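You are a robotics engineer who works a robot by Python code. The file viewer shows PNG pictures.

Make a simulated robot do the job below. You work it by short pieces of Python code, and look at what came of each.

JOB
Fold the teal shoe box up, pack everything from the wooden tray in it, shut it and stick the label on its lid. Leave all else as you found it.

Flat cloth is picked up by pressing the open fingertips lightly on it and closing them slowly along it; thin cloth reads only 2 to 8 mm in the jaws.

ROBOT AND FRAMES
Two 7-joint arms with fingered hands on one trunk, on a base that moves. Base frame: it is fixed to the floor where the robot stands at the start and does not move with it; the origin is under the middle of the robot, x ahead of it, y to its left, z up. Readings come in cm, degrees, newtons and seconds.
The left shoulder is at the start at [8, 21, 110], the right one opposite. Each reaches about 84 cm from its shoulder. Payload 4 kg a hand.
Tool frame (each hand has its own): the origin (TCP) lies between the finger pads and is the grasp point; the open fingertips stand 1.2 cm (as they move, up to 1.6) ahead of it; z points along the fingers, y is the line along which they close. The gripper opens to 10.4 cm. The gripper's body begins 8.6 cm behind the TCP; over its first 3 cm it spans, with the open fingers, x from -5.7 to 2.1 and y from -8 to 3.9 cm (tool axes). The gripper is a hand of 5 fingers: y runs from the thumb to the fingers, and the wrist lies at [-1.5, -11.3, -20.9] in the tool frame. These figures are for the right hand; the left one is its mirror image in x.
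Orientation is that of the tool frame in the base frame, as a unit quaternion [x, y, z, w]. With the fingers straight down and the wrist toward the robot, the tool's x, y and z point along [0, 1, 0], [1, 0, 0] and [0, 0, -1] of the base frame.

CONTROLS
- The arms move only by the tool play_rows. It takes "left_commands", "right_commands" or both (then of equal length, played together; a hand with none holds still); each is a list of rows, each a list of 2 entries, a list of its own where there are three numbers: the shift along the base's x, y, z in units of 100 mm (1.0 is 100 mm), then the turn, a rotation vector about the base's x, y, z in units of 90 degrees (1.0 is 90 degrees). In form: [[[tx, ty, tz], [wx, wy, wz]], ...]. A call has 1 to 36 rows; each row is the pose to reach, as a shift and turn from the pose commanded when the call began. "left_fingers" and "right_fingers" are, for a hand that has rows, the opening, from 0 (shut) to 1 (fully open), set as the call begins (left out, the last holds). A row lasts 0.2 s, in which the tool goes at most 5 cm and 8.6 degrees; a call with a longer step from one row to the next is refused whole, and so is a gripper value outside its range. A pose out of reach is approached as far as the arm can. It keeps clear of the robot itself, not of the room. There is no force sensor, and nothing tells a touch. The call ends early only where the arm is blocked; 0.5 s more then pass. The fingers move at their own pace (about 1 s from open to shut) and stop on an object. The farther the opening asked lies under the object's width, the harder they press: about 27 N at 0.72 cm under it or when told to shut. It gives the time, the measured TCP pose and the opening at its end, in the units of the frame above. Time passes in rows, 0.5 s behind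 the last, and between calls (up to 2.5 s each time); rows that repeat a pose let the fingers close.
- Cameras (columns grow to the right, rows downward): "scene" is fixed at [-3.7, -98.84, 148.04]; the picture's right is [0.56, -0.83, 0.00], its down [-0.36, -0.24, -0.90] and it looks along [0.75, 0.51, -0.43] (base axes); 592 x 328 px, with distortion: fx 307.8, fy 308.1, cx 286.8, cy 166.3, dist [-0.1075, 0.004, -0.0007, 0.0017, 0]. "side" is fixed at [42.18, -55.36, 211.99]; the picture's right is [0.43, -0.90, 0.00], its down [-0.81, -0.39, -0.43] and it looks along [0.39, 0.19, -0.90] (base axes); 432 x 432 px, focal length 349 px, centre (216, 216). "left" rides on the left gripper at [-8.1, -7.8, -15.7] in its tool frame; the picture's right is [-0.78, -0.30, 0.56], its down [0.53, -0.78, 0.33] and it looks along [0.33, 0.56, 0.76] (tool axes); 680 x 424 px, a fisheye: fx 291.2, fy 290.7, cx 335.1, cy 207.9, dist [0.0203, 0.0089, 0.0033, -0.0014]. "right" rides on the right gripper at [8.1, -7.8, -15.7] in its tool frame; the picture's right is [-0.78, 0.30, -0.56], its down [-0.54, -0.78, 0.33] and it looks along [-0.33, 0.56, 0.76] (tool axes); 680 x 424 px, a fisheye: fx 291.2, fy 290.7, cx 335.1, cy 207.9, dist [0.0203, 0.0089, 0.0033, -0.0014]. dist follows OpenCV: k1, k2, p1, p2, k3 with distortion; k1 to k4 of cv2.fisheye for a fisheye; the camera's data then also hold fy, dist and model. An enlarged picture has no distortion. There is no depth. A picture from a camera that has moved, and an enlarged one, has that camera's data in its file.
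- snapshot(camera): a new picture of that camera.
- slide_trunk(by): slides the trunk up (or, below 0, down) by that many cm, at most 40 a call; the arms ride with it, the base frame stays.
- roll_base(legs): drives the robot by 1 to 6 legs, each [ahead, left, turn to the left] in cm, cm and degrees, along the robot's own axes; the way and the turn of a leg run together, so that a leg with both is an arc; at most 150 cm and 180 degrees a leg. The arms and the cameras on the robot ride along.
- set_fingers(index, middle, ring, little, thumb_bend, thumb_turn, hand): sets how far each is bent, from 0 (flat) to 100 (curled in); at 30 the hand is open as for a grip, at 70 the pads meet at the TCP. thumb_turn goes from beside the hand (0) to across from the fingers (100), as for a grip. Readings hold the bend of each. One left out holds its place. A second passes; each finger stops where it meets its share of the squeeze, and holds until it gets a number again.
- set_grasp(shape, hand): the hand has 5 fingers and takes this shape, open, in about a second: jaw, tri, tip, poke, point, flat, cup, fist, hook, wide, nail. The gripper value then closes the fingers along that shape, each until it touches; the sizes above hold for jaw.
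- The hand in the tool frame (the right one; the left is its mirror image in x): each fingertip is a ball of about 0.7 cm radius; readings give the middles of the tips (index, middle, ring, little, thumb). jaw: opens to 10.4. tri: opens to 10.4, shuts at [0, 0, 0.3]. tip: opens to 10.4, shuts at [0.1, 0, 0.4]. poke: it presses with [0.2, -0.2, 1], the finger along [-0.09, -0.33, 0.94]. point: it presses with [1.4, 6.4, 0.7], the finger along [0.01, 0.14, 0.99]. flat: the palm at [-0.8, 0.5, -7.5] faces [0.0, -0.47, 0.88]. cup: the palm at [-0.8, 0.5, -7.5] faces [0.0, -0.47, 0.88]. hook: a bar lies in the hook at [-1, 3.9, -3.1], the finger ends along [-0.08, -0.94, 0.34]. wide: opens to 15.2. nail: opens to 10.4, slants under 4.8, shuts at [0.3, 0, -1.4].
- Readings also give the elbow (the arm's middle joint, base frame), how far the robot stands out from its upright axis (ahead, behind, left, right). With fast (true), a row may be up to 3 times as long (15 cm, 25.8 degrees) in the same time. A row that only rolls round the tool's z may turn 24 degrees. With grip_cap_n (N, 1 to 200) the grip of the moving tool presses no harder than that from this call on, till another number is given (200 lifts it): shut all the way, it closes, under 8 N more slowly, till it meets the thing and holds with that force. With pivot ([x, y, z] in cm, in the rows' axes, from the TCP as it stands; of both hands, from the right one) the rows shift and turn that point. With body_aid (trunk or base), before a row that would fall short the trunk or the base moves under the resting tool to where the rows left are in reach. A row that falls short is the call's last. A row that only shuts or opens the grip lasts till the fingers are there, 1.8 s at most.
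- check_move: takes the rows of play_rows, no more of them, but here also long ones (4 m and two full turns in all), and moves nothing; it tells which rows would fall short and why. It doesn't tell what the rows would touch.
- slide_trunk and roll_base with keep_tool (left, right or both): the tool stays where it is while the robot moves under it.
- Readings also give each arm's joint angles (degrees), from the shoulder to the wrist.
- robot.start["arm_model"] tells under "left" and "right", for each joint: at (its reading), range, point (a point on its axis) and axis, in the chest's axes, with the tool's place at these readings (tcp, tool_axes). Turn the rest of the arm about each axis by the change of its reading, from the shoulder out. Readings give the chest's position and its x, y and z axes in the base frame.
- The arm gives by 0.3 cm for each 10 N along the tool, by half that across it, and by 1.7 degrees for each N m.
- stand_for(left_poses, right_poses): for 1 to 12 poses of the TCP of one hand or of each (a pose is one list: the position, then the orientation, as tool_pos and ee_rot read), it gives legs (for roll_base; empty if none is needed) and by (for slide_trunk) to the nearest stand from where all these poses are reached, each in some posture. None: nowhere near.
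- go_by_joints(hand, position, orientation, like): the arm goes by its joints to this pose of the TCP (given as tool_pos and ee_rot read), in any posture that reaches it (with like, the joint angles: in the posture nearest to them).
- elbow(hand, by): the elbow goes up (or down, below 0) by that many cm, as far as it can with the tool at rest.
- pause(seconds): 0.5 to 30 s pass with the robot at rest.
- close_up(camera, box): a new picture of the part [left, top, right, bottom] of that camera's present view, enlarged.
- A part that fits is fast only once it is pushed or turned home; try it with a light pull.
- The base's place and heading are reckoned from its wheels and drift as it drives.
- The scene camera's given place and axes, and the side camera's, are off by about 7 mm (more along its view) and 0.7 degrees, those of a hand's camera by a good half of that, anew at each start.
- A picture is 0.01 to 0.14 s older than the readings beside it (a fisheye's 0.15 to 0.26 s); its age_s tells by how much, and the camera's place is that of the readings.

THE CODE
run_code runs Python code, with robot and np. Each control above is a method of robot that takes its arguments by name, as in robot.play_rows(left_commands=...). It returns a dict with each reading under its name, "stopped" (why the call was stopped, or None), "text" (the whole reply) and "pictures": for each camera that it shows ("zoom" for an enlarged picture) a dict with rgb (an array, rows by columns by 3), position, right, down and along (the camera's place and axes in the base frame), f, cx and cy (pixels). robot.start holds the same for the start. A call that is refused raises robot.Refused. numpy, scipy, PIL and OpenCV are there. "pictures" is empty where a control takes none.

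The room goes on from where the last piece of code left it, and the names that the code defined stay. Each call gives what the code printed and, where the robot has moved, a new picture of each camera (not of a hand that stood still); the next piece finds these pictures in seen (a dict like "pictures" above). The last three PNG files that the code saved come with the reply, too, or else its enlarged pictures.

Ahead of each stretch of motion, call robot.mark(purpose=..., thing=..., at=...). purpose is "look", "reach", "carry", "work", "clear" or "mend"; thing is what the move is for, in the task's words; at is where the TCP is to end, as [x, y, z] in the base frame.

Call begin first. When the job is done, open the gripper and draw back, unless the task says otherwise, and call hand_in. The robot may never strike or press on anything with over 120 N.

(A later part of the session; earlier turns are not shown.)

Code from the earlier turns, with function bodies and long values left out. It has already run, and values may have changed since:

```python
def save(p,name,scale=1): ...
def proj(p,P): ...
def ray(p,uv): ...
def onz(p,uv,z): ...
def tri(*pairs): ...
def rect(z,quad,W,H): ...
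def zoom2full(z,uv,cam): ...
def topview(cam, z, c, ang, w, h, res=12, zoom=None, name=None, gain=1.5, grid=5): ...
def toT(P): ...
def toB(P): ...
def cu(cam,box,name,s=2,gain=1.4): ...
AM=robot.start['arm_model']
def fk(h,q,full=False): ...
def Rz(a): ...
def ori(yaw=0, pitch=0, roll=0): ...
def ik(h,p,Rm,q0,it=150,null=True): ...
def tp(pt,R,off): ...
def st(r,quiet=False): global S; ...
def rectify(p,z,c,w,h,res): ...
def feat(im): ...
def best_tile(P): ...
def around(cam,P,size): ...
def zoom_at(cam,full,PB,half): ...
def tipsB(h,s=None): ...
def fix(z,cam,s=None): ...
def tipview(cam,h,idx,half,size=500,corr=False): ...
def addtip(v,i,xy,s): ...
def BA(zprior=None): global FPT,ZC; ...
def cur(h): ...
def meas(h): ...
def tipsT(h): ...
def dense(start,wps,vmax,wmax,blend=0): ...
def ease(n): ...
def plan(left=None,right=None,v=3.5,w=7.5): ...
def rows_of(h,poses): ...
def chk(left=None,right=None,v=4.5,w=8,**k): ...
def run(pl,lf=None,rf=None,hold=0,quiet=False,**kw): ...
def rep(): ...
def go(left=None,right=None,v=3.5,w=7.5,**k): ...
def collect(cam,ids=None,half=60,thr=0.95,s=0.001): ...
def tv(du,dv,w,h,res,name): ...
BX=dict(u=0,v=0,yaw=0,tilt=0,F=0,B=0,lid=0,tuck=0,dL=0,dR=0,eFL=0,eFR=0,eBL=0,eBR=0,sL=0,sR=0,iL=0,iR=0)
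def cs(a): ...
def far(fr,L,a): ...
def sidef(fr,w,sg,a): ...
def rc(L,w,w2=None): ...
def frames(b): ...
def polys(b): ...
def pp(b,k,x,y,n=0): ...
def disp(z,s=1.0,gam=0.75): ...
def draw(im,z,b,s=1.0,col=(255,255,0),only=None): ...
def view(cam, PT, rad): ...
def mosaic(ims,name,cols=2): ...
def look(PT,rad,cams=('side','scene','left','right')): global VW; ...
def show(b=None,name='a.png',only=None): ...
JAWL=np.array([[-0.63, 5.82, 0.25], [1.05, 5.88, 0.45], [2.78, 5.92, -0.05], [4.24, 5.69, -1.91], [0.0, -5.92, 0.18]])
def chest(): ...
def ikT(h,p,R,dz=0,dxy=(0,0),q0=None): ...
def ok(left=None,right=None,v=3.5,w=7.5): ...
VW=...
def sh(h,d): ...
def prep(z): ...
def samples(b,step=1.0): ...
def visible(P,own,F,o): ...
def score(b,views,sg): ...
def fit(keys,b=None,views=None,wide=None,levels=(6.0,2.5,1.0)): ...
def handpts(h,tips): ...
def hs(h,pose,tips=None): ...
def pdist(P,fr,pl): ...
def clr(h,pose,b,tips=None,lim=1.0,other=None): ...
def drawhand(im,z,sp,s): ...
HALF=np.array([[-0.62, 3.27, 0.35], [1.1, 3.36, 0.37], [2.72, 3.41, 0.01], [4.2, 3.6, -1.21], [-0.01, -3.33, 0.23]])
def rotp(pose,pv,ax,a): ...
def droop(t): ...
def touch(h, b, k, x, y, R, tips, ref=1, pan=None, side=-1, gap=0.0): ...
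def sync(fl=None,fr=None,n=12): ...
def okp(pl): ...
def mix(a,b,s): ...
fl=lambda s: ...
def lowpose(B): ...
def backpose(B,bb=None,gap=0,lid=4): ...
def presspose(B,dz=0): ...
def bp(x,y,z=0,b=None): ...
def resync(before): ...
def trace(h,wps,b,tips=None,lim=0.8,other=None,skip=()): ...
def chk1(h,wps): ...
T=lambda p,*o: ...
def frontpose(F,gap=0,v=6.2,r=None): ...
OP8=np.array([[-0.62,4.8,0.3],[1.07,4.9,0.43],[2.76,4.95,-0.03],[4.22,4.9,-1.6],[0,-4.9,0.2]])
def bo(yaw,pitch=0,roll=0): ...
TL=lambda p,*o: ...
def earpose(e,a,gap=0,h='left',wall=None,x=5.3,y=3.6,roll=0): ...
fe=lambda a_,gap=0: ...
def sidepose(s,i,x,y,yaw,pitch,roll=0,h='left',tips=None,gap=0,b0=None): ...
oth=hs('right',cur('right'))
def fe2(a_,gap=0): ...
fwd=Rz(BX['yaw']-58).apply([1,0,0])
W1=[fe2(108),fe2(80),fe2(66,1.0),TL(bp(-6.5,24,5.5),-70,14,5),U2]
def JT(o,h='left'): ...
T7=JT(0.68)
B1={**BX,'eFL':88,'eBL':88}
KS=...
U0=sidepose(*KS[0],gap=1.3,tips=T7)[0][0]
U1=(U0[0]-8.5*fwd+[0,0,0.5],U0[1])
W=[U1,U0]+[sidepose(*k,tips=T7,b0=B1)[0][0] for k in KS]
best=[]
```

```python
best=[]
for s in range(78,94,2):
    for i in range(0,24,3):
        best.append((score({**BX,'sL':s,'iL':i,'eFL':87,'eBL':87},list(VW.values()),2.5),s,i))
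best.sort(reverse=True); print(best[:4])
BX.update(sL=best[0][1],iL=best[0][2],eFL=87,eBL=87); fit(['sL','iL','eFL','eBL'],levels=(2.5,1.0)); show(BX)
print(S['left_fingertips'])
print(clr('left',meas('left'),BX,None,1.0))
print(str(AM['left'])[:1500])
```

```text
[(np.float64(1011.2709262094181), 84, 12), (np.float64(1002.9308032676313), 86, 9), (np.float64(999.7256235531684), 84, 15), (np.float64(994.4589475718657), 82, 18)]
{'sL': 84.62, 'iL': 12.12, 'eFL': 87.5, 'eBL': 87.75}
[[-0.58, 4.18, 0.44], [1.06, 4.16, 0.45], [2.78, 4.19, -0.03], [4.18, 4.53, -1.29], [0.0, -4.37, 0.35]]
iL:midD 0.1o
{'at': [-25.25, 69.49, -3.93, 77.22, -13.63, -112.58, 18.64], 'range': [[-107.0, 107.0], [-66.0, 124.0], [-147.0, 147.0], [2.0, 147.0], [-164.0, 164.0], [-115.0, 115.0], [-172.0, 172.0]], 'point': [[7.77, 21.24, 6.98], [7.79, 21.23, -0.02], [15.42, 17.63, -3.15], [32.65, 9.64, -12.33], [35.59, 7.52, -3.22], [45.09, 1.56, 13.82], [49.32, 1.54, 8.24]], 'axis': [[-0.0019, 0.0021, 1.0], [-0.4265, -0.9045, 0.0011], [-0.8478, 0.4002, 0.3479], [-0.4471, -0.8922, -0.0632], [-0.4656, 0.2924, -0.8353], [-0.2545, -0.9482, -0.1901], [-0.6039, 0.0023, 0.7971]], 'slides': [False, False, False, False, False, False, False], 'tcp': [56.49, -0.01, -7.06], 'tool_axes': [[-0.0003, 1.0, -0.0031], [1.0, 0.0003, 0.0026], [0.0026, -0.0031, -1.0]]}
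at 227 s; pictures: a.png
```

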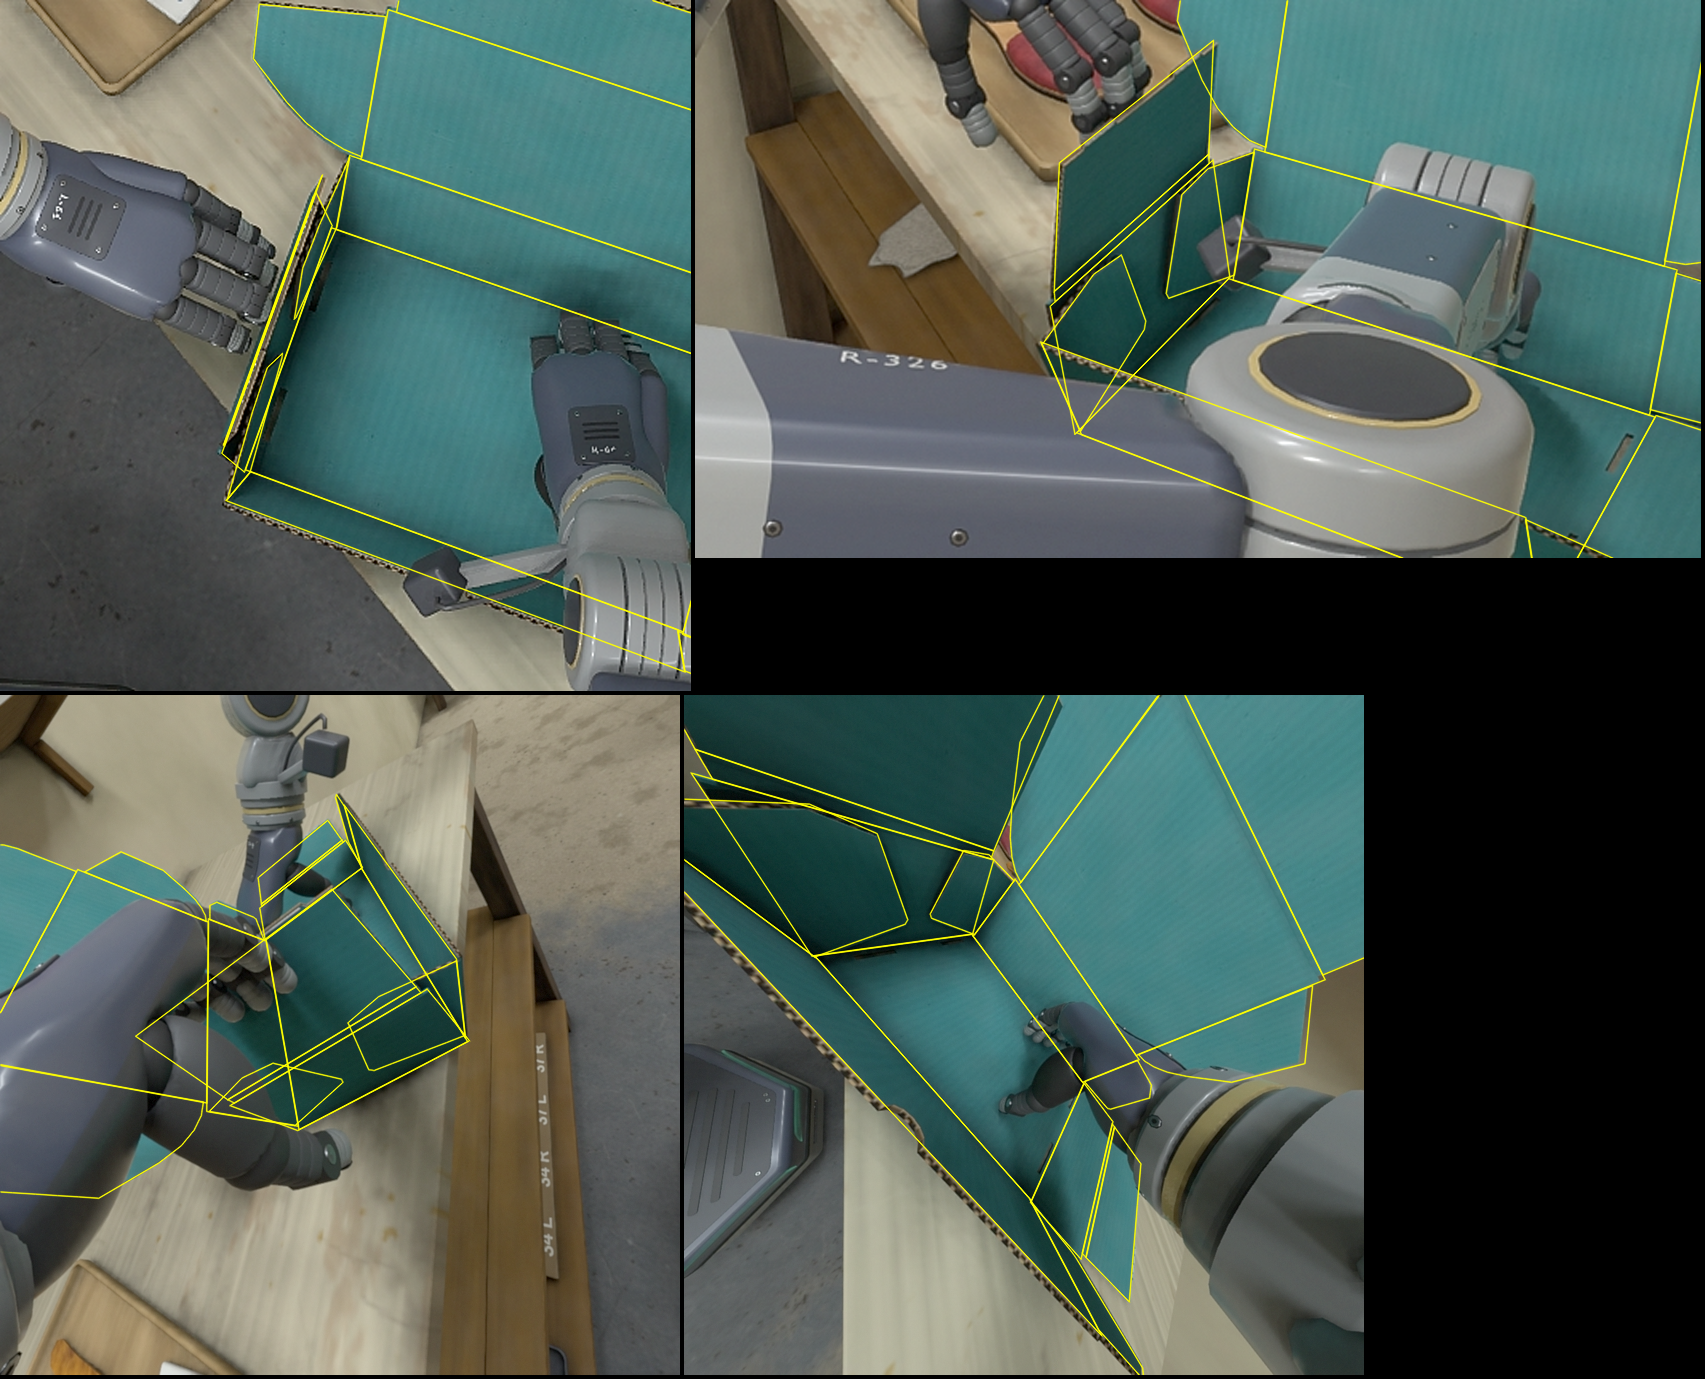

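```python
T7=np.array(S['left_fingertips'])
B1={**BX,'eFL':89,'eBL':89}
KS=[(89,22,6.5,-.6,-90,15),(90,45,6.4,-.5,-90,16),(90,68,6.2,-.5,-90,18),(90,92,6.0,-.5,-90,20)]
W=[]
for k in KS:
    (pose,nm),b=sidepose(*k,tips=T7,b0=B1); W.append(pose); print(nm,clr('left',pose,b,T7,1.2,oth))
if ok(left=W,v=1.6):
    robot.mark(purpose='work',thing='left inner wall of the shoe box',at=[float(x) for x in toB(W[-1][0])])
    go(left=W,v=1.6,w=6)
    BX['sL']=90; BX['iL']=90
    look(bp(0,10,7),20); fit(['sL','iL','F','B'],levels=(2.5,1.0),wide={'F':(66,92),'B':(64,92)}); show(BX)
```

```text
indT iL:indT -0.0o
indT iL:indT -0.0o
midT iL:midT -0.0o
midT eFL:thT 0.9o, sL:thT 0.6o, rL:thD 1.1o, iL:midT 0.0o
t 229.9
  left [-11.56  12.49  91.55] err [-0.04 -0.18  0.85] [-1.3 -1.2  0.1] open 6.98 bend [43 42 43 43 43 99] q [  6  22   6  93  52 -89 -61] elb [-45.  23.  93.]
  right [-2.35  0.08 83.5 ] err [0.14 0.23 0.88] [ 0.  -0.5 -0.3] open 8.32 bend [38 39 38 38 37 99] q [  20   76 -105   61   92  -33  -11] elb [-27. -31. 114.]
{'sL': 95.62, 'iL': 86.5, 'F': 72.88, 'B': 70.88}
at 230 s; pictures: scene, left, side, a.png
```

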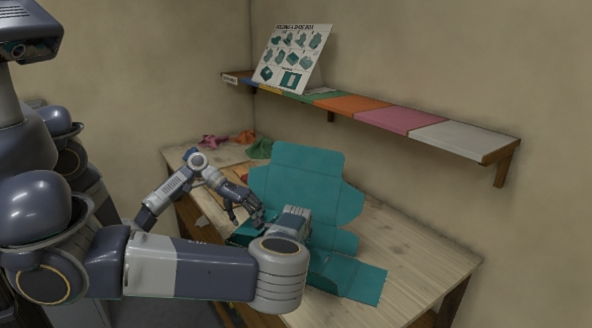

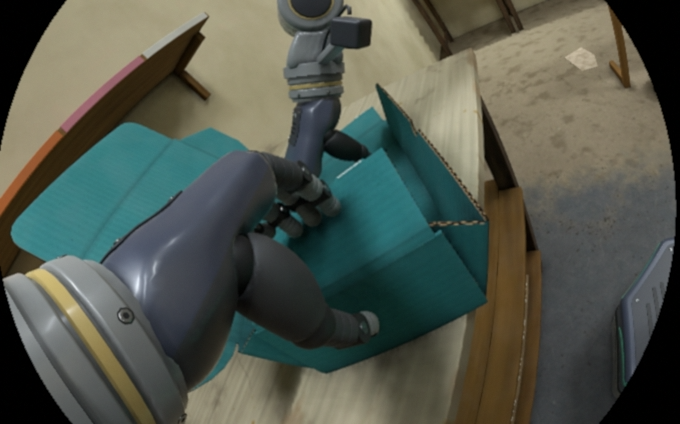

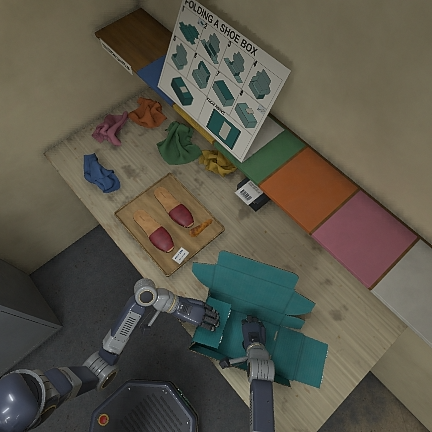

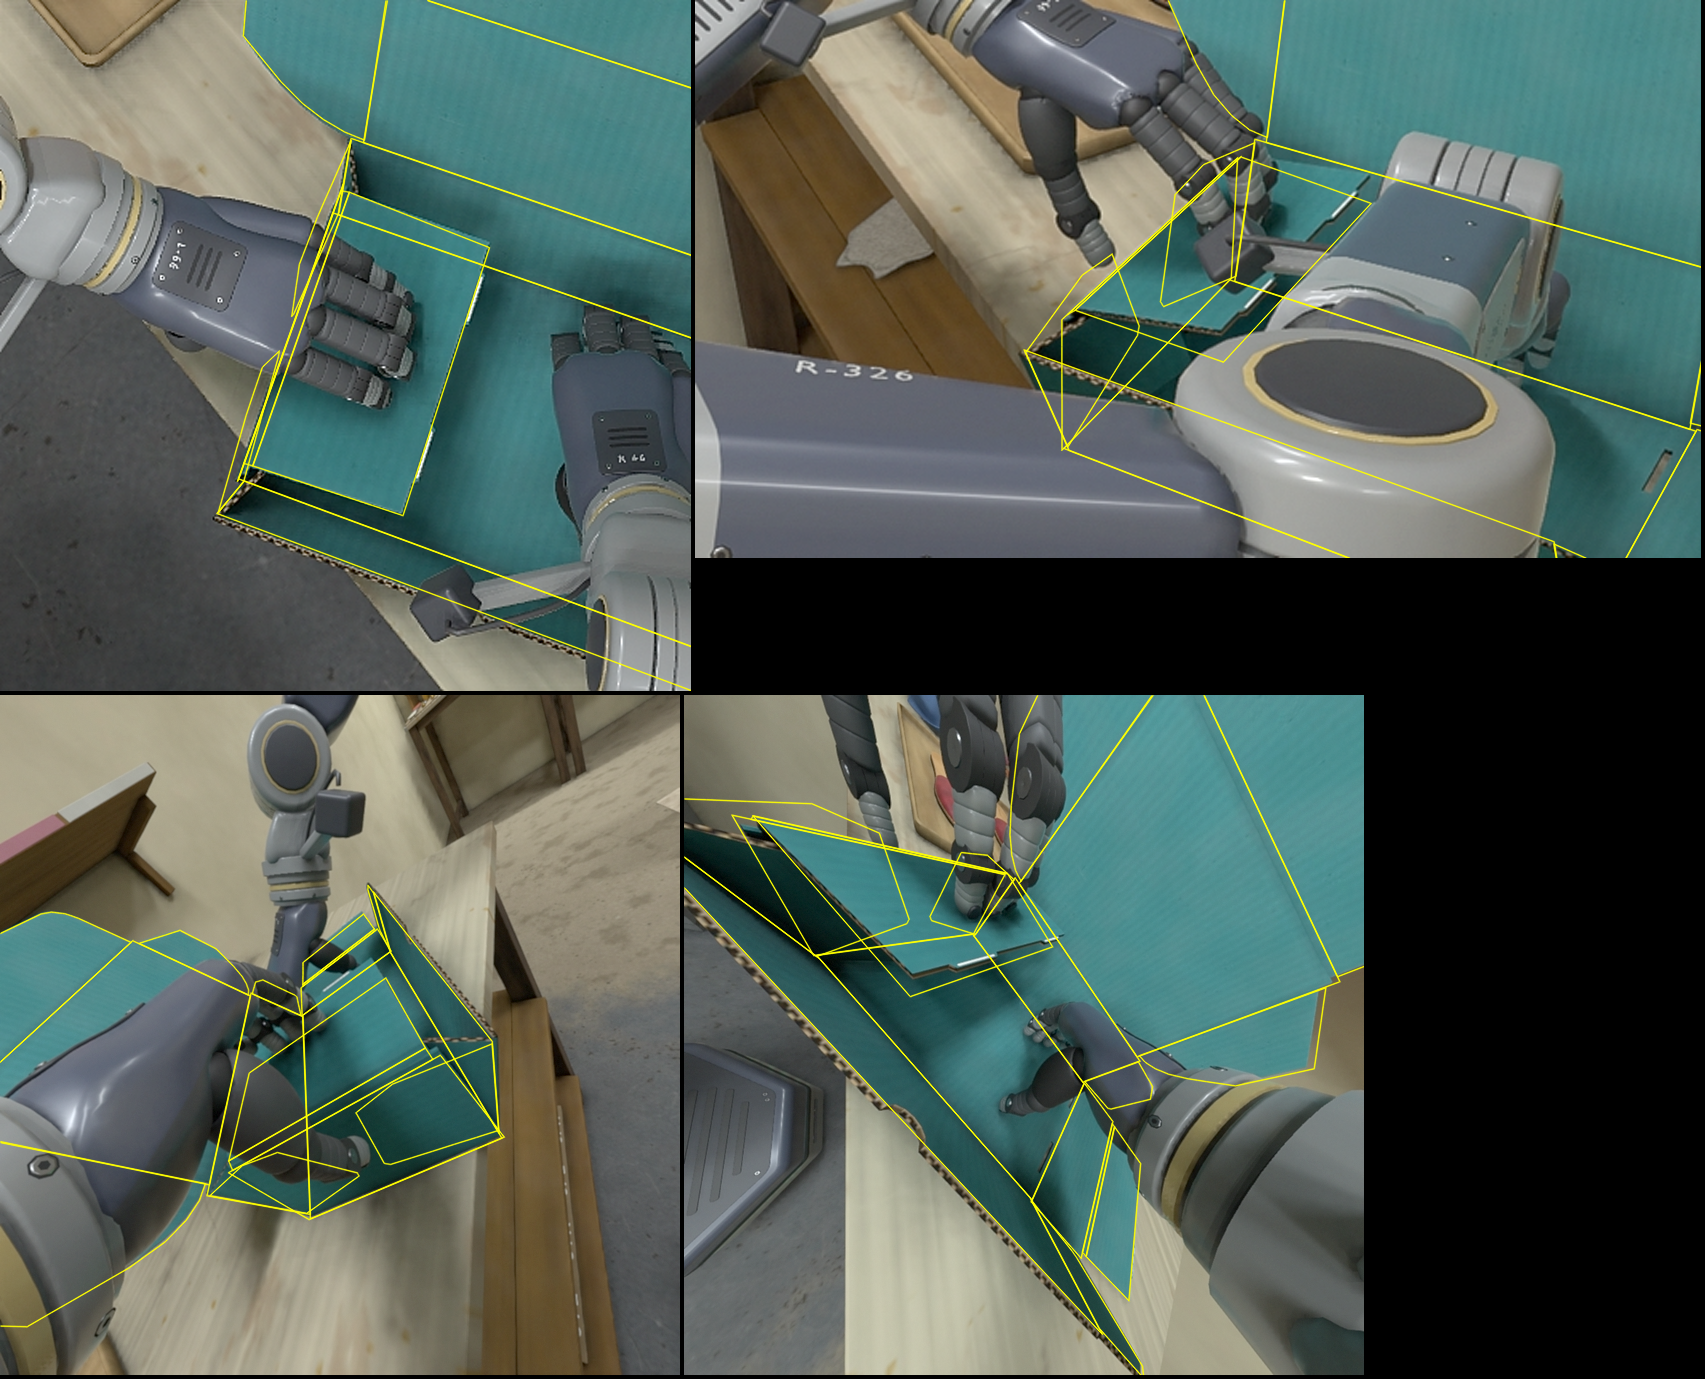

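```python
best=[]
for s in range(90,102,2):
    for i in range(64,90,3):
        best.append((score({**BX,'sL':s,'iL':i,'eFL':120,'eBL':120},list(VW.values()),2.5),s,i))
best.sort(reverse=True); print(best[:3])
BX.update(sL=best[0][1],iL=best[0][2],eFL=120,eBL=120); fit(['sL','iL','eFL','eBL','F','B','lid','dL'],levels=(2.5,1.0),wide={'eFL':(95,140),'eBL':(95,140)}); show(BX)
BR={**BX,'sL':50,'iL':38,'eFL':85,'eBL':85}
def dustpose(B,gap=0,yaw=-80,pitch=50,tips=T7,b0=None,x=4.3,y=10.0):
    b={**(b0 or BR),'B':B}
    return touch('left',b,'dL',x,y,bo(yaw,pitch),tips,ref=0,pan=['dL','lid'],gap=gap),b
for B in (70,80,90,96):
  for yw,pt in((-80,50),(-65,50),(-80,65)):
    (pose,nm),b=dustpose(B,0,yw,pt)
    q,e1,mg,pts=ikT('left',*pose)
    print(B,yw,pt,nm,pose[0].round(1),round(e1,2),round(mg,1),'|',clr('left',pose,b,T7,2.5,oth))
```

```text
[(np.float64(793.8863361716848), 98, 70), (np.float64(792.7359351778297), 96, 76), (np.float64(789.0666262787263), 98, 73)]
{'sL': 98.0, 'iL': 70.75, 'eFL': 117.38, 'eBL': 134.75, 'F': 72.88, 'B': 70.88, 'lid': 1.38, 'dL': 2.0}
70 -80 50 indP [-0.5 29.  96. ] 0.0 34.5 | dL:indP 0.0o
70 -65 50 indP [-0.3 29.  95.6] 0.0 45.9 | dL:indP 0.0o
70 -80 65 indP [ 0.  28.3 95.3] 0.0 28.5 | dL:indP 0.0o
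80 -80 50 indP [-3.6 27.2 97.2] 0.0 35.4 | dL:indP 0.0o
80 -65 50 indP [-3.5 27.2 97.1] 0.0 45.5 | dL:indP 0.0o
80 -80 65 indP [-3.  26.6 96.5] 0.0 30.7 | dL:indP 0.0o
90 -80 50 indD [-6.9 25.3 97.7] 0.0 35.1 | dL:indD 0.0o, iL:thT 2.1o
90 -65 50 indP [-7.1 25.1 97.7] 0.0 44.8 | dL:indP 0.0o, iL:thT 1.7o
90 -80 65 indP [-6.1 24.8 97. ] 0.0 31.8 | dL:indP 0.0o, iL:thT 0.8o
96 -80 50 indD [-8.8 24.3 97.7] 0.0 34.4 | dL:indD 0.0o, iL:thT 2.0o
96 -65 50 indD [-9.1 24.  97.7] 0.0 44.7 | dL:indD 0.0o, iL:thT 1.7o
96 -80 65 indP [-8.  23.7 97. ] 0.0 32.0 | dL:indP 0.0o, iL:thT 0.2o
at 230 s; pictures: a.png
```

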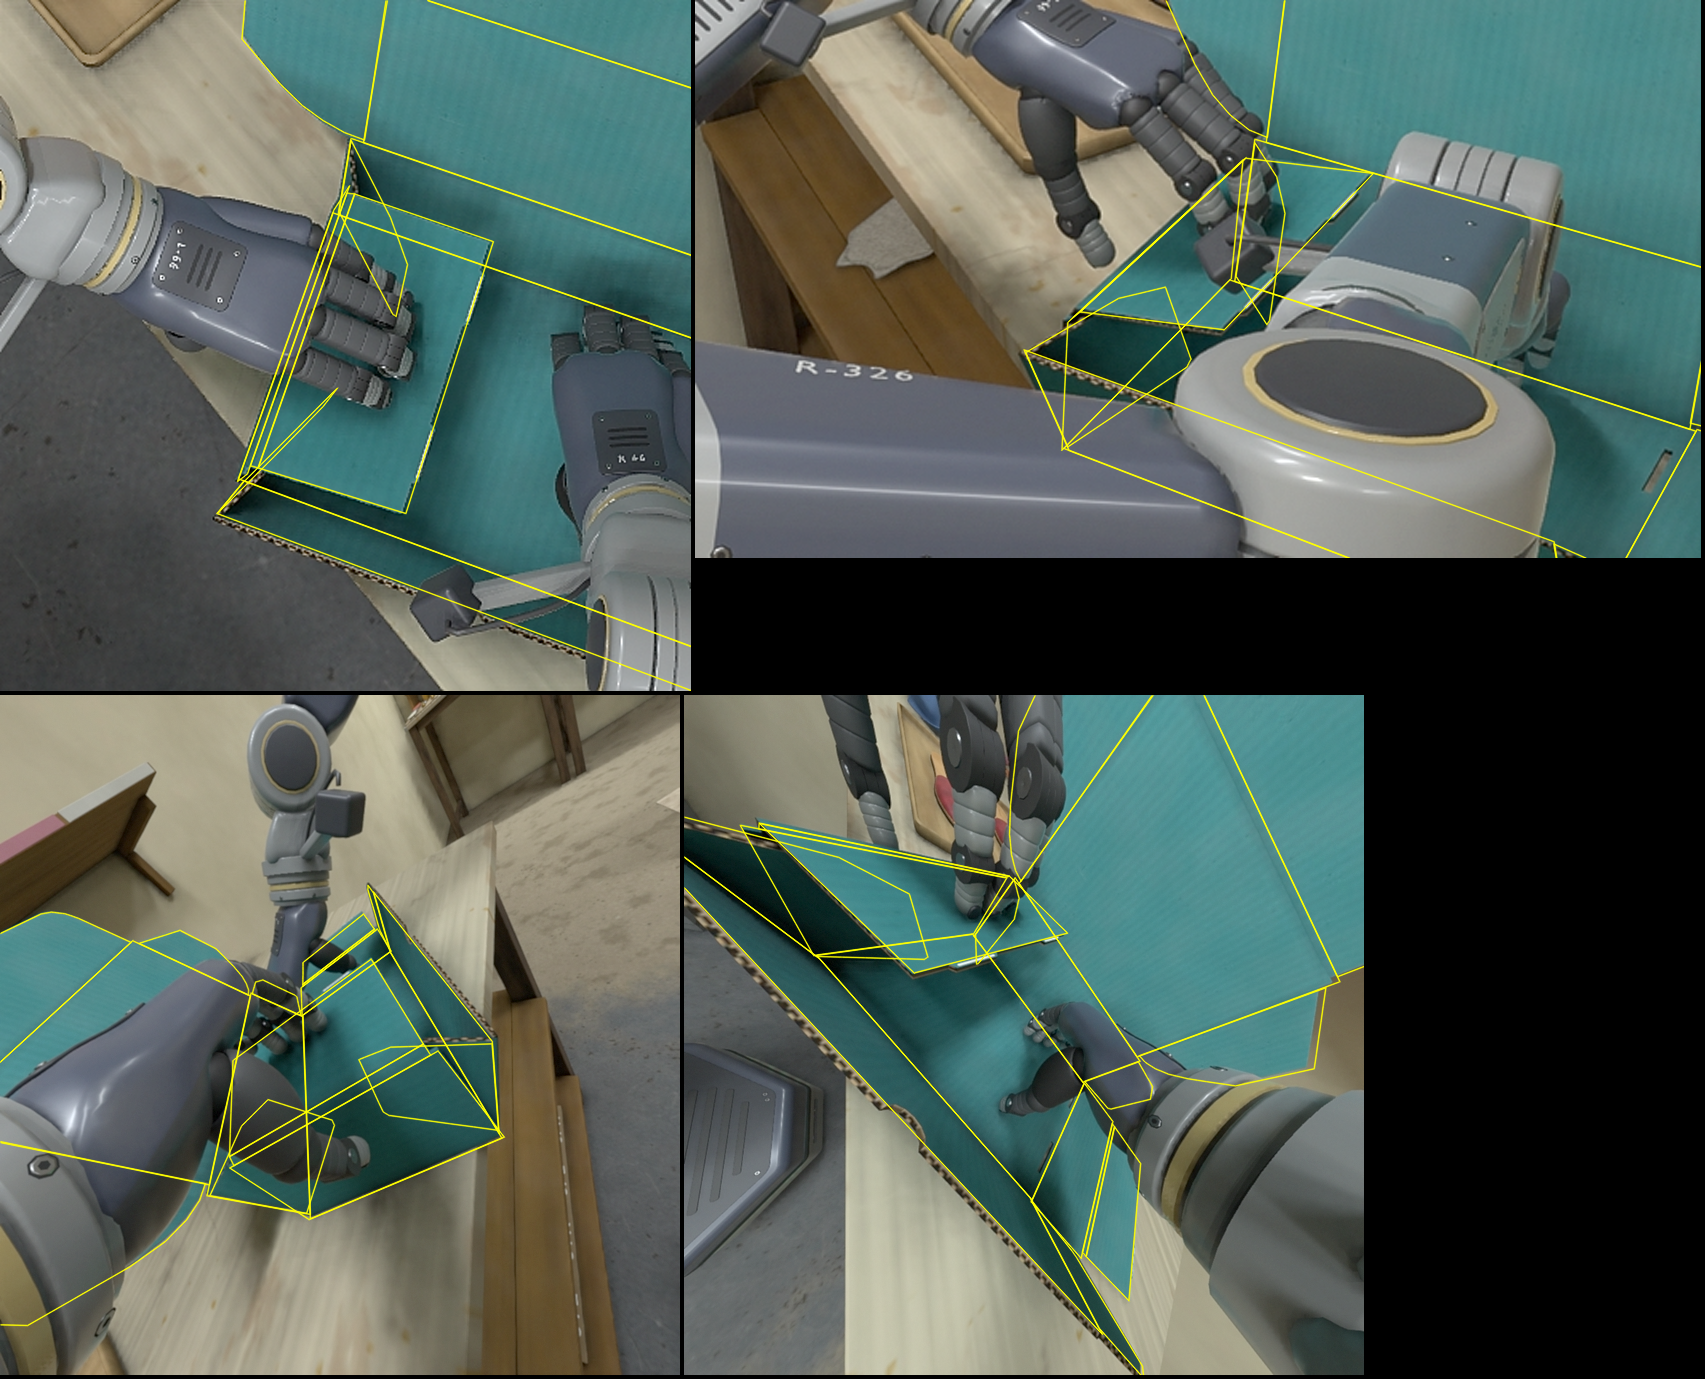

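```python
T2=JT(0.68)
D0=dustpose(71,1.3,-68,48)[0][0]
D1=(D0[0]+Rz(BX['yaw']).apply([0,6.5,0.5]),D0[1])
W=[sidepose(96,55,6.3,-.5,-90,18,tips=T7,b0=B1)[0][0],sidepose(85,32,6.5,0,-86,20,tips=T7,b0=B1,gap=0.5)[0][0],(bp(3,27.5,18.5),bo(-76,32)),D1]
print(trace('left',W,{**BR,'sL':70,'iL':35},T7,1.5,oth,skip=('iL','rL','sL','eF','eB')), clr('left',D1,BR,T7,3))
if ok(left=W):
    robot.mark(purpose='mend',thing='back wall of the shoe box',at=[float(x) for x in toB(D1[0])])
    go(left=W,v=3.0,w=7)
    BX.update(sL=50,iL=35,eFL=90,eBL=90)
    look(bp(2,12,8),22)
    best=sorted([(score({**BX,'sL':s,'iL':i},list(VW.values()),2.5),s,i) for s in range(30,80,4) for i in range(10,60,5)],reverse=True); BX.update(sL=best[0][1],iL=best[0][2])
    fit(['sL','iL','F','B','eFL','eBL'],levels=(2.5,1.0),wide={'eFL':(70,120),'eBL':(70,120)}); show(BX)
```

```text
True 
t 233.1
  left [-2.61 35.4  95.97] err [ 0.02  0.03 -0.05] [-0.3 -0.  -0. ] open 6.88 bend [43 43 43 43 44 99] q [ 26  36  24  64  70 -87 -82] elb [-39.  29.  96.]
  right [-2.32  0.04 83.39] err [0.17 0.19 0.77] [ 0.2 -0.3 -0.3] open 8.31 bend [38 39 38 38 37 99] q [  20   76 -105   62   91  -33  -11] elb [-27. -31. 114.]
{'sL': 46.0, 'iL': 40.62, 'F': 73.75, 'B': 69.62, 'eFL': 80.0, 'eBL': 78.38}
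at 233 s; pictures: scene, left, side, a.png
```

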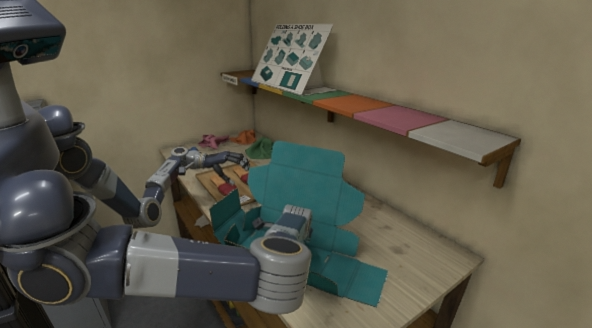

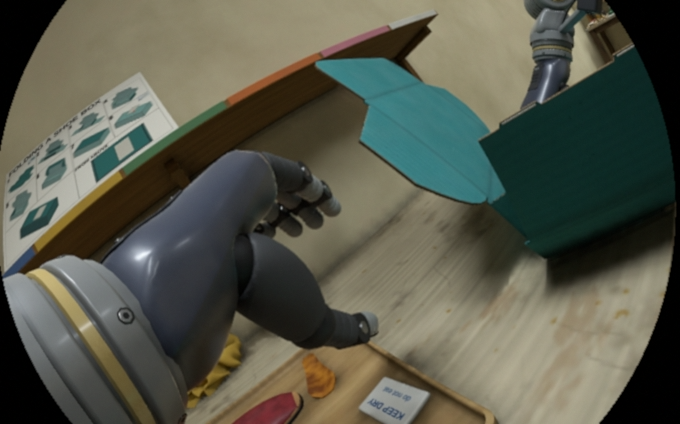

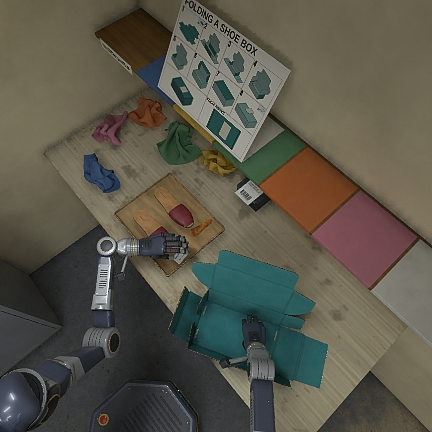

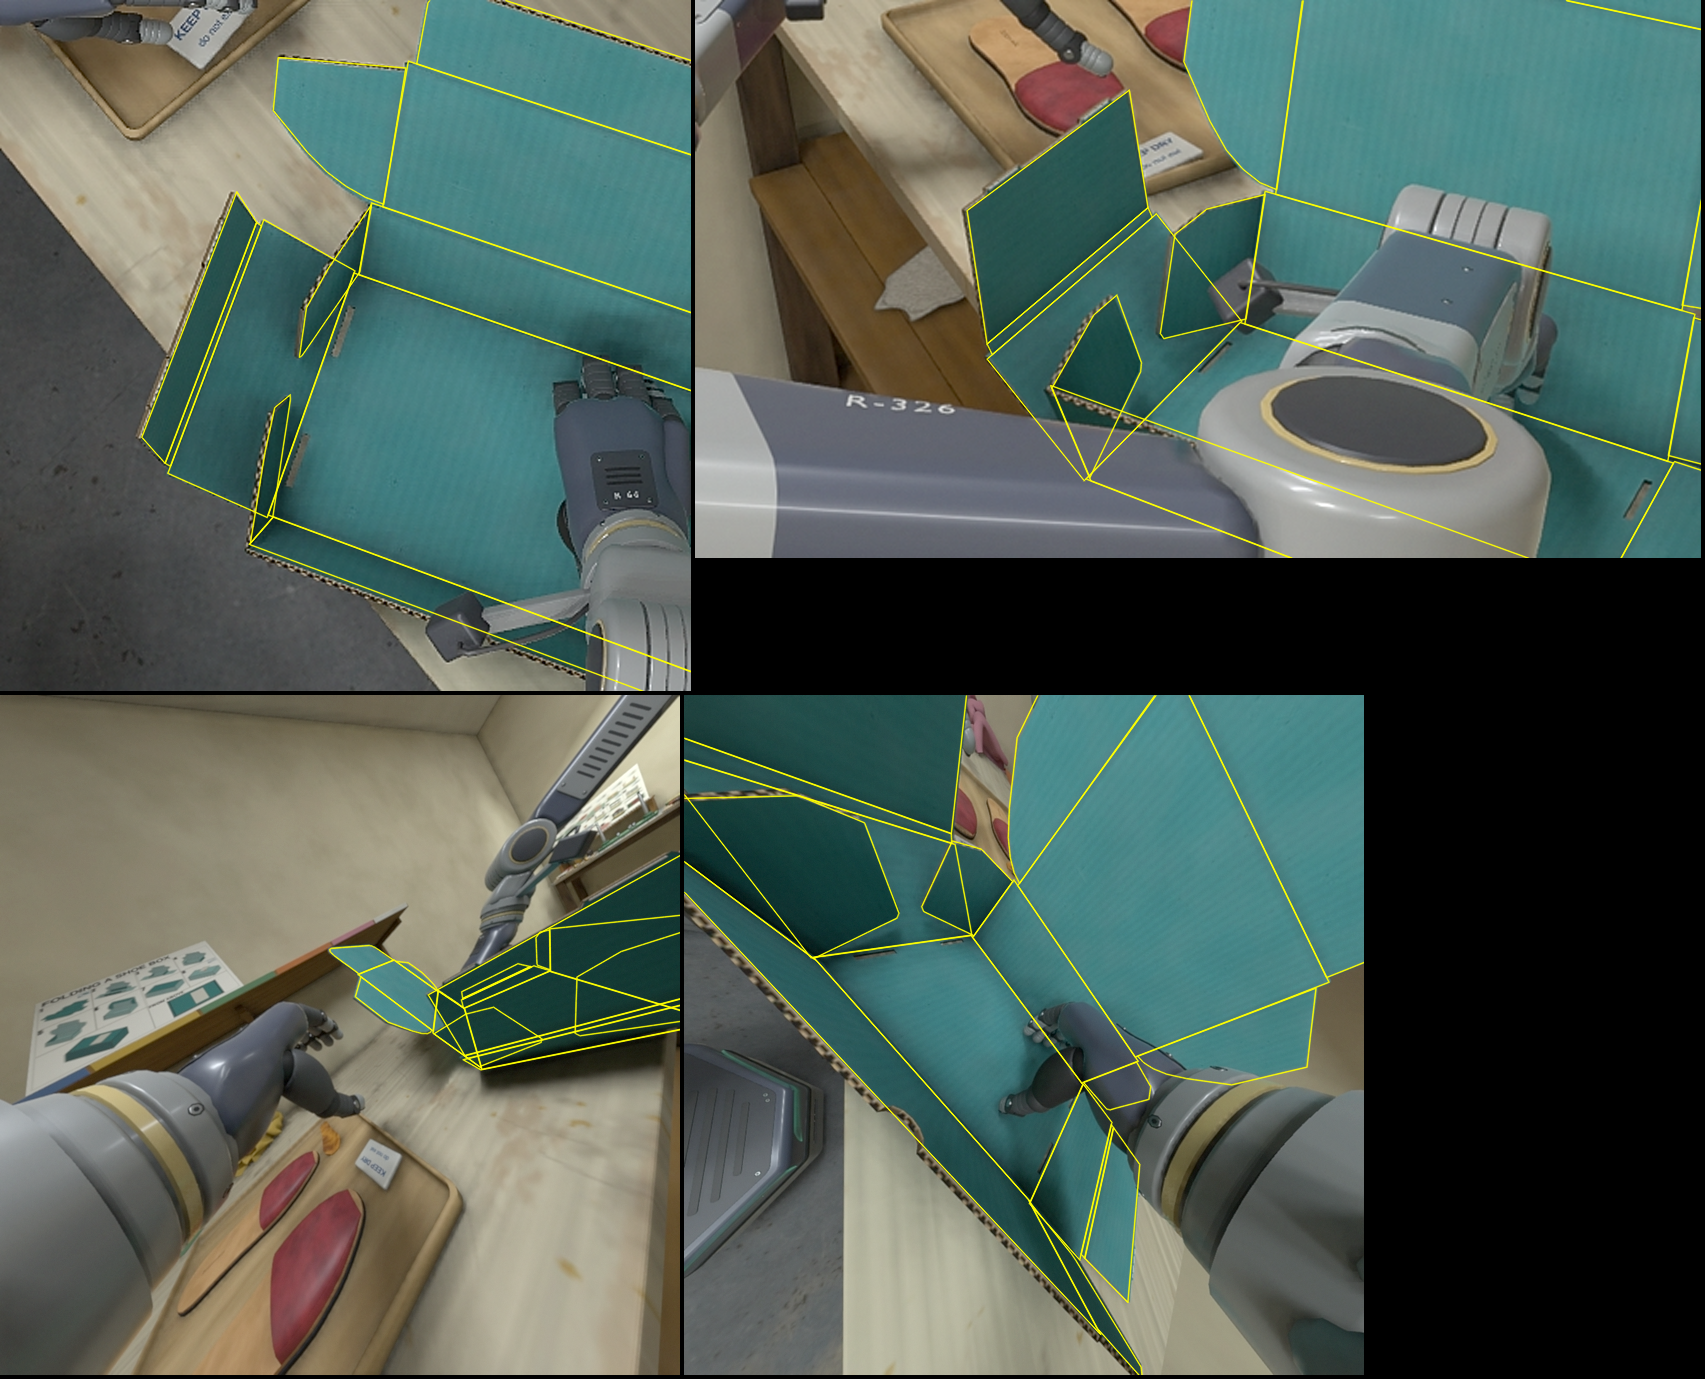

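```python
BR=dict(BX)
W=[dustpose(70,1.2,-68,46,y=10.6)[0][0]]+[dustpose(B,0,-68,42,y=10.6)[0][0] for B in (74,82,90,97)]
for B,w in zip((70,74,82,90,97),W): print(clr('left',w,{**BX,'B':B},T7,2.0,oth),'|',clr('right',meas('right'),{**BX,'B':B},None,2.0))
if ok(left=W):
    robot.mark(purpose='mend',thing='back wall of the shoe box',at=[float(x) for x in toB(W[-1][0])])
    go(left=W,v=2.2,w=6)
    BX['B']=90
    look(bp(2,12,9),22); fit(['B','lid','dL','eBL','sL','iL'],levels=(2.5,1.0),wide={'B':(74,100),'dL':(-4,30),'eBL':(70,110)}); show(BX)
```

```text
dL:indP 1.2o | base:thT -0.2i, B:litT 1.5i, table:thT 0.0
dL:indD 0.0o | base:thT -0.2i, B:litT 1.3i, table:thT 0.0
dL:indD 0.0o | base:thT -0.2i, B:ringP 0.8i, table:thT 0.0
dL:indD 0.0o, iL:thT 1.9o | base:thT -0.2i, B:ringP 0.0i, lid:ringP 1.9i, table:thT 0.0
dL:indD -0.0o, iL:thT 1.9o | base:thT -0.2i, B:ringP -0.6i, lid:ringP 1.1i, table:thT 0.0
t 235.8
  left [-9.94 23.9  98.77] err [-0.07 -0.08  0.07] [-0.6 -0.  -0.2] open 7.12 bend [42 43 43 43 44 99] q [ 13  17  21 100  67 -82 -62] elb [-47.  23.  92.]
  right [-2.32  0.04 83.39] err [0.17 0.19 0.77] [ 0.1 -0.2 -0.2] open 8.31 bend [38 39 38 38 37 99] q [  20   76 -105   62   91  -33  -11] elb [-27. -31. 114.]
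{'B': 95.38, 'lid': 3.25, 'dL': 6.12, 'eBL': 86.12, 'sL': 42.25, 'iL': 39.0}
at 236 s; pictures: scene, left, side, a.png
```

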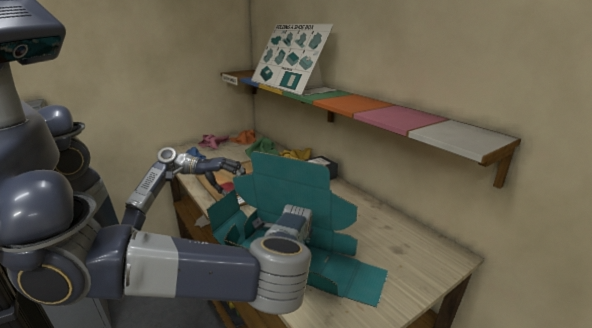

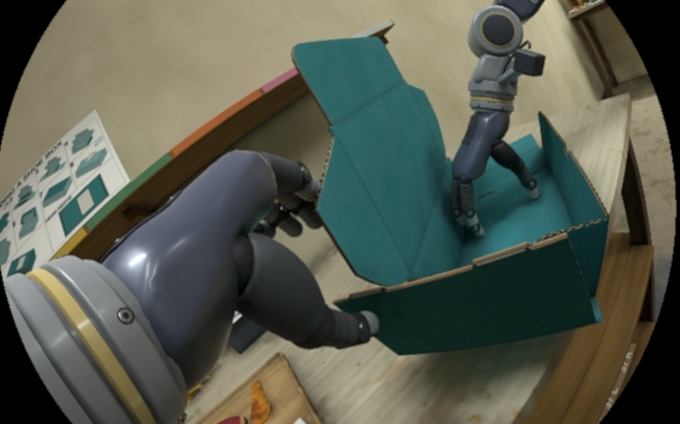

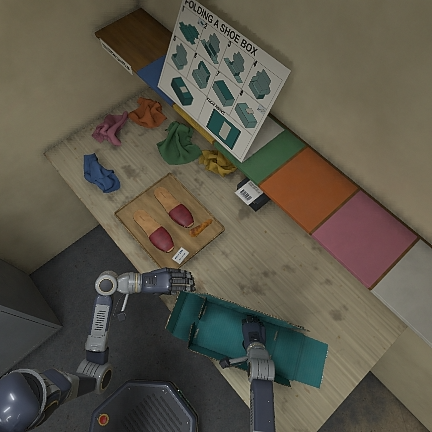

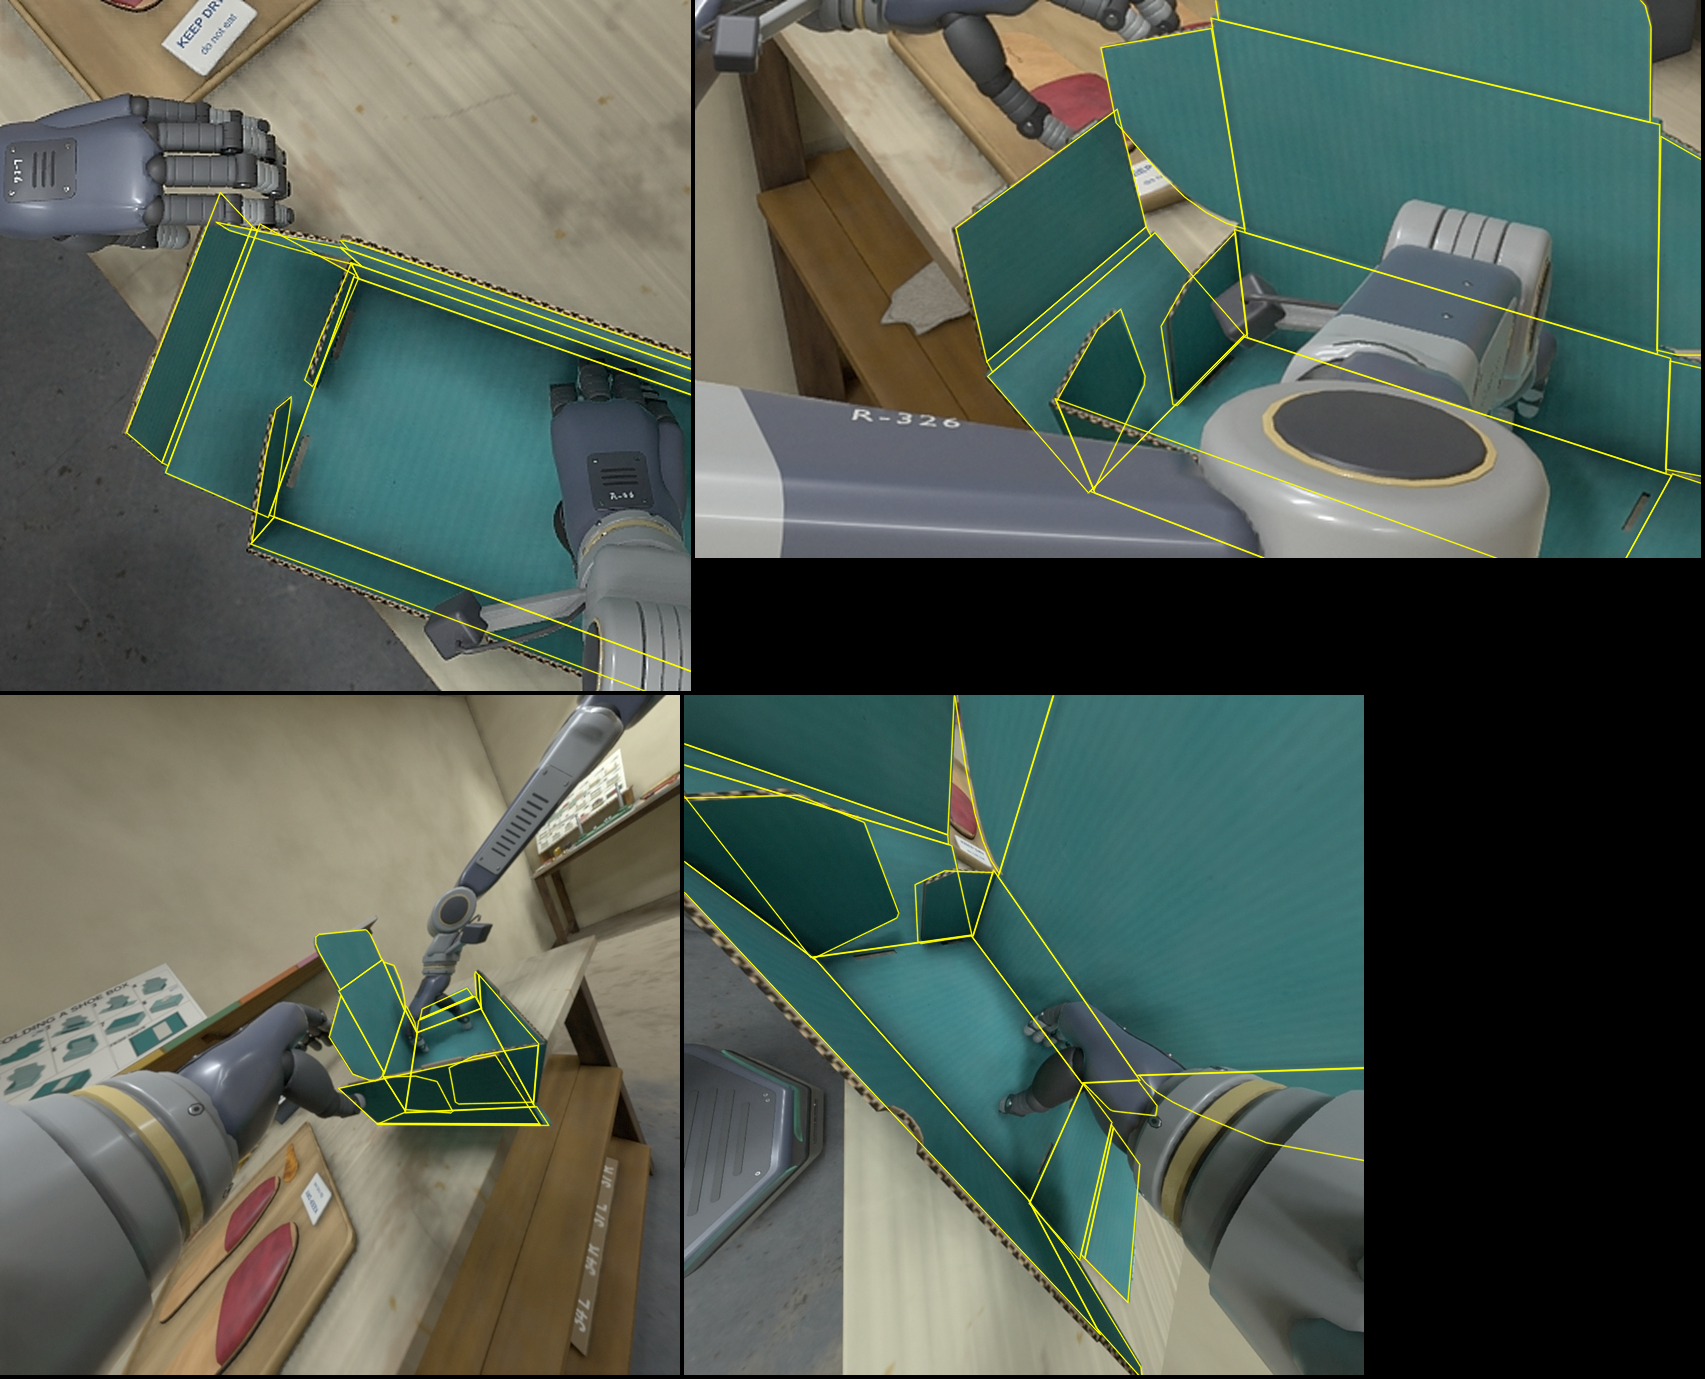

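```python
BR={**BX,'B':84,'lid':1.5,'dL':2,'eBL':80,'sL':45,'iL':40}
def fpose(F,gap=0,yaw=-55,pitch=25,x=5.0,y=8.0,tips=T7,h='left',b0=None,ref=1,roll=0):
    b={**(b0 or BR),'F':F}
    return touch(h,b,'F',x,y,bo(yaw,pitch,roll),tips,ref=ref,pan=['F'],gap=gap),b
for F_ in (73,93):
  for yw,pt in((-40,25),(-55,25),(-55,40),(-70,30)):
    (pose,nm),b=fpose(F_,0,yw,pt)
    q,e1,mg,pts=ikT('left',*pose)
    print(F_,yw,pt,nm,pose[0].round(1),round(e1,2),round(mg,1),np.round(q),'|',clr('left',pose,b,T7,2.5,oth))
W=[dustpose(88,0.3,-68,42,y=10.6,x=5.5)[0][0]]
W.append((W[0][0]+Rz(BX['yaw']).apply([0,7,0.5]),bo(-68,40)))
W+=[(bp(-6,31,14),bo(-62,36)),(bp(-15,21,7),bo(-57,33)),fpose(73,1.2,-55,32)[0][0]]+[fpose(F_,0,-55,32)[0][0] for F_ in (78,86,93)]
print(trace('left',W[:-3],{**BR,'F':73.7},T7,1.5,oth,skip=('dL',)),ok(left=W))
```

```text
73 -40 25 ringP [-23.2   3.9  84.7] 0.0 32.4 [ 12. -26. -41. 115. -39. -35.  24.] | F:ringP 0.0o, eFL:litP 1.4i
73 -55 25 litD [-23.6   4.7  84.5] 0.0 29.7 [ -0. -24. -20. 117.   4. -33. -14.] | F:litD 0.0o, eFL:litP 1.1i
73 -55 40 litT [-22.8   4.7  83.6] 0.0 37.3 [-10. -29. -11. 108.  55.  -6. -61.] | F:litT -0.0o, eFL:litP 0.8i
73 -70 30 litP [-23.7   5.3  83.9] 0.0 33.7 [ -8. -23.  -1. 113.  49. -39. -56.] | F:litP 0.0o, eFL:litP 0.7i
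93 -40 25 litT [-21.2   5.   85.9] 0.0 31.3 [ 10. -21. -38. 116. -32. -39.  22.] | F:litT -0.0o, eFL:litD 1.9i
93 -55 25 litT [-21.7   5.8  85.9] 0.0 28.8 [ -4. -20. -15. 118.   7. -38. -14.] | F:litT -0.0o, eFL:litD 2.0i
93 -55 40 litT [-21.1   5.7  84.9] 0.0 37.4 [ -7. -26. -10. 110.  50. -12. -56.] | F:litT -0.0o, eFL:litP 1.5i
93 -70 30 litT [-21.6   6.5  85.6] 0.0 33.3 [ -8. -18.   2. 114.  49. -44. -54.] | F:litT -0.0o, eFL:litP 1.6i
   l 18 / 29 iL:midD 1.1o
   l 19 / 29 iL:ringT 0.9o
   l 20 / 29 iL:litT 0.8o
   l 24 / 29 F:ringD 0.8o, eFL:ringD 0.8o
   l 25 / 29 F:litT 0.2o, eFL:litT 0.2o
   l 26 / 29 F:litD 0.7o, eFL:litD 0.9i
   l 27 / 29 F:litD 1.1o
   l 28 / 29 F:litD 1.3o
True True
at 236 s; pictures: scene, side
```

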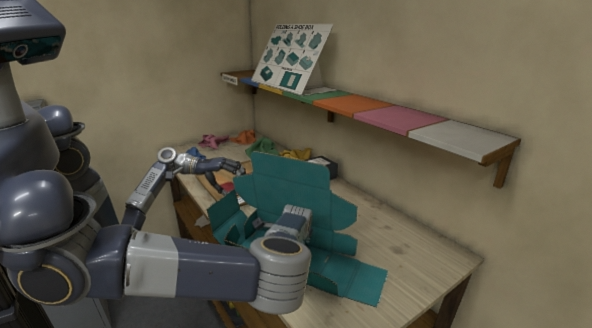

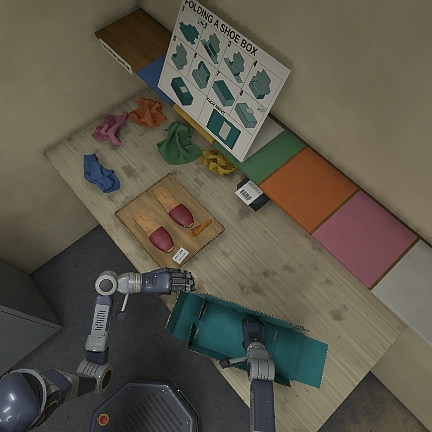

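```python
W=[dustpose(88,0.3,-68,42,y=10.6,x=5.5)[0][0]]
W.append((W[0][0]+Rz(BX['yaw']).apply([0,7,0.5]),bo(-68,40)))
W+=[(bp(-7,32,14),bo(-62,37)),(bp(-17.5,22,7),bo(-55,35)),fpose(73,1.8,-50,35,y=9.5)[0][0]]+[fpose(F_,0,-50,35,y=9.5)[0][0] for F_ in (78,86,94)]
print(clr('right',meas('right'),{**BX,'F':94},None,2.0))
if trace('left',W[:-3],{**BR,'F':73.7},T7,1.0,oth,skip=('dL',)) and ok(left=W):
    robot.mark(purpose='mend',thing='front wall of the shoe box',at=[float(x) for x in toB(W[-1][0])])
    go(left=W,v=3.2,w=7)
    BX.update(F=92,B=82,lid=1.5,dL=2)
    look(bp(0,12,7),22); fit(['F','B','lid','eBL','eFL','sL','iL'],levels=(2.5,1.0),wide={'B':(66,98),'F':(80,100),'eBL':(70,110),'eFL':(70,110)}); show(BX)
```

```text
base:thT -0.1i, F:thB 1.6i, B:ringP -0.5i, lid:ringP 1.3i, table:thT 0.1
t 241.8
  left [-21.93   6.49  85.19] err [-0.14 -0.38 -0.08] [-0.1 -0.3  0. ] open 7.04 bend [43 43 43 44 44 99] q [ 25 -34 -29 114  42 -23 -62] elb [-71.  15.  97.]
  right [-2.35 -0.   83.4 ] err [0.14 0.15 0.78] [ 0.2 -0.4 -0.2] open 8.3 bend [38 39 38 38 37 99] q [  20   76 -105   61   92  -33  -11] elb [-27. -31. 114.]
{'F': 92.88, 'B': 84.62, 'lid': 0.0, 'eBL': 80.62, 'eFL': 88.25, 'sL': 41.0, 'iL': 39.88}
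at 242 s; pictures: scene, left, side, a.png
```

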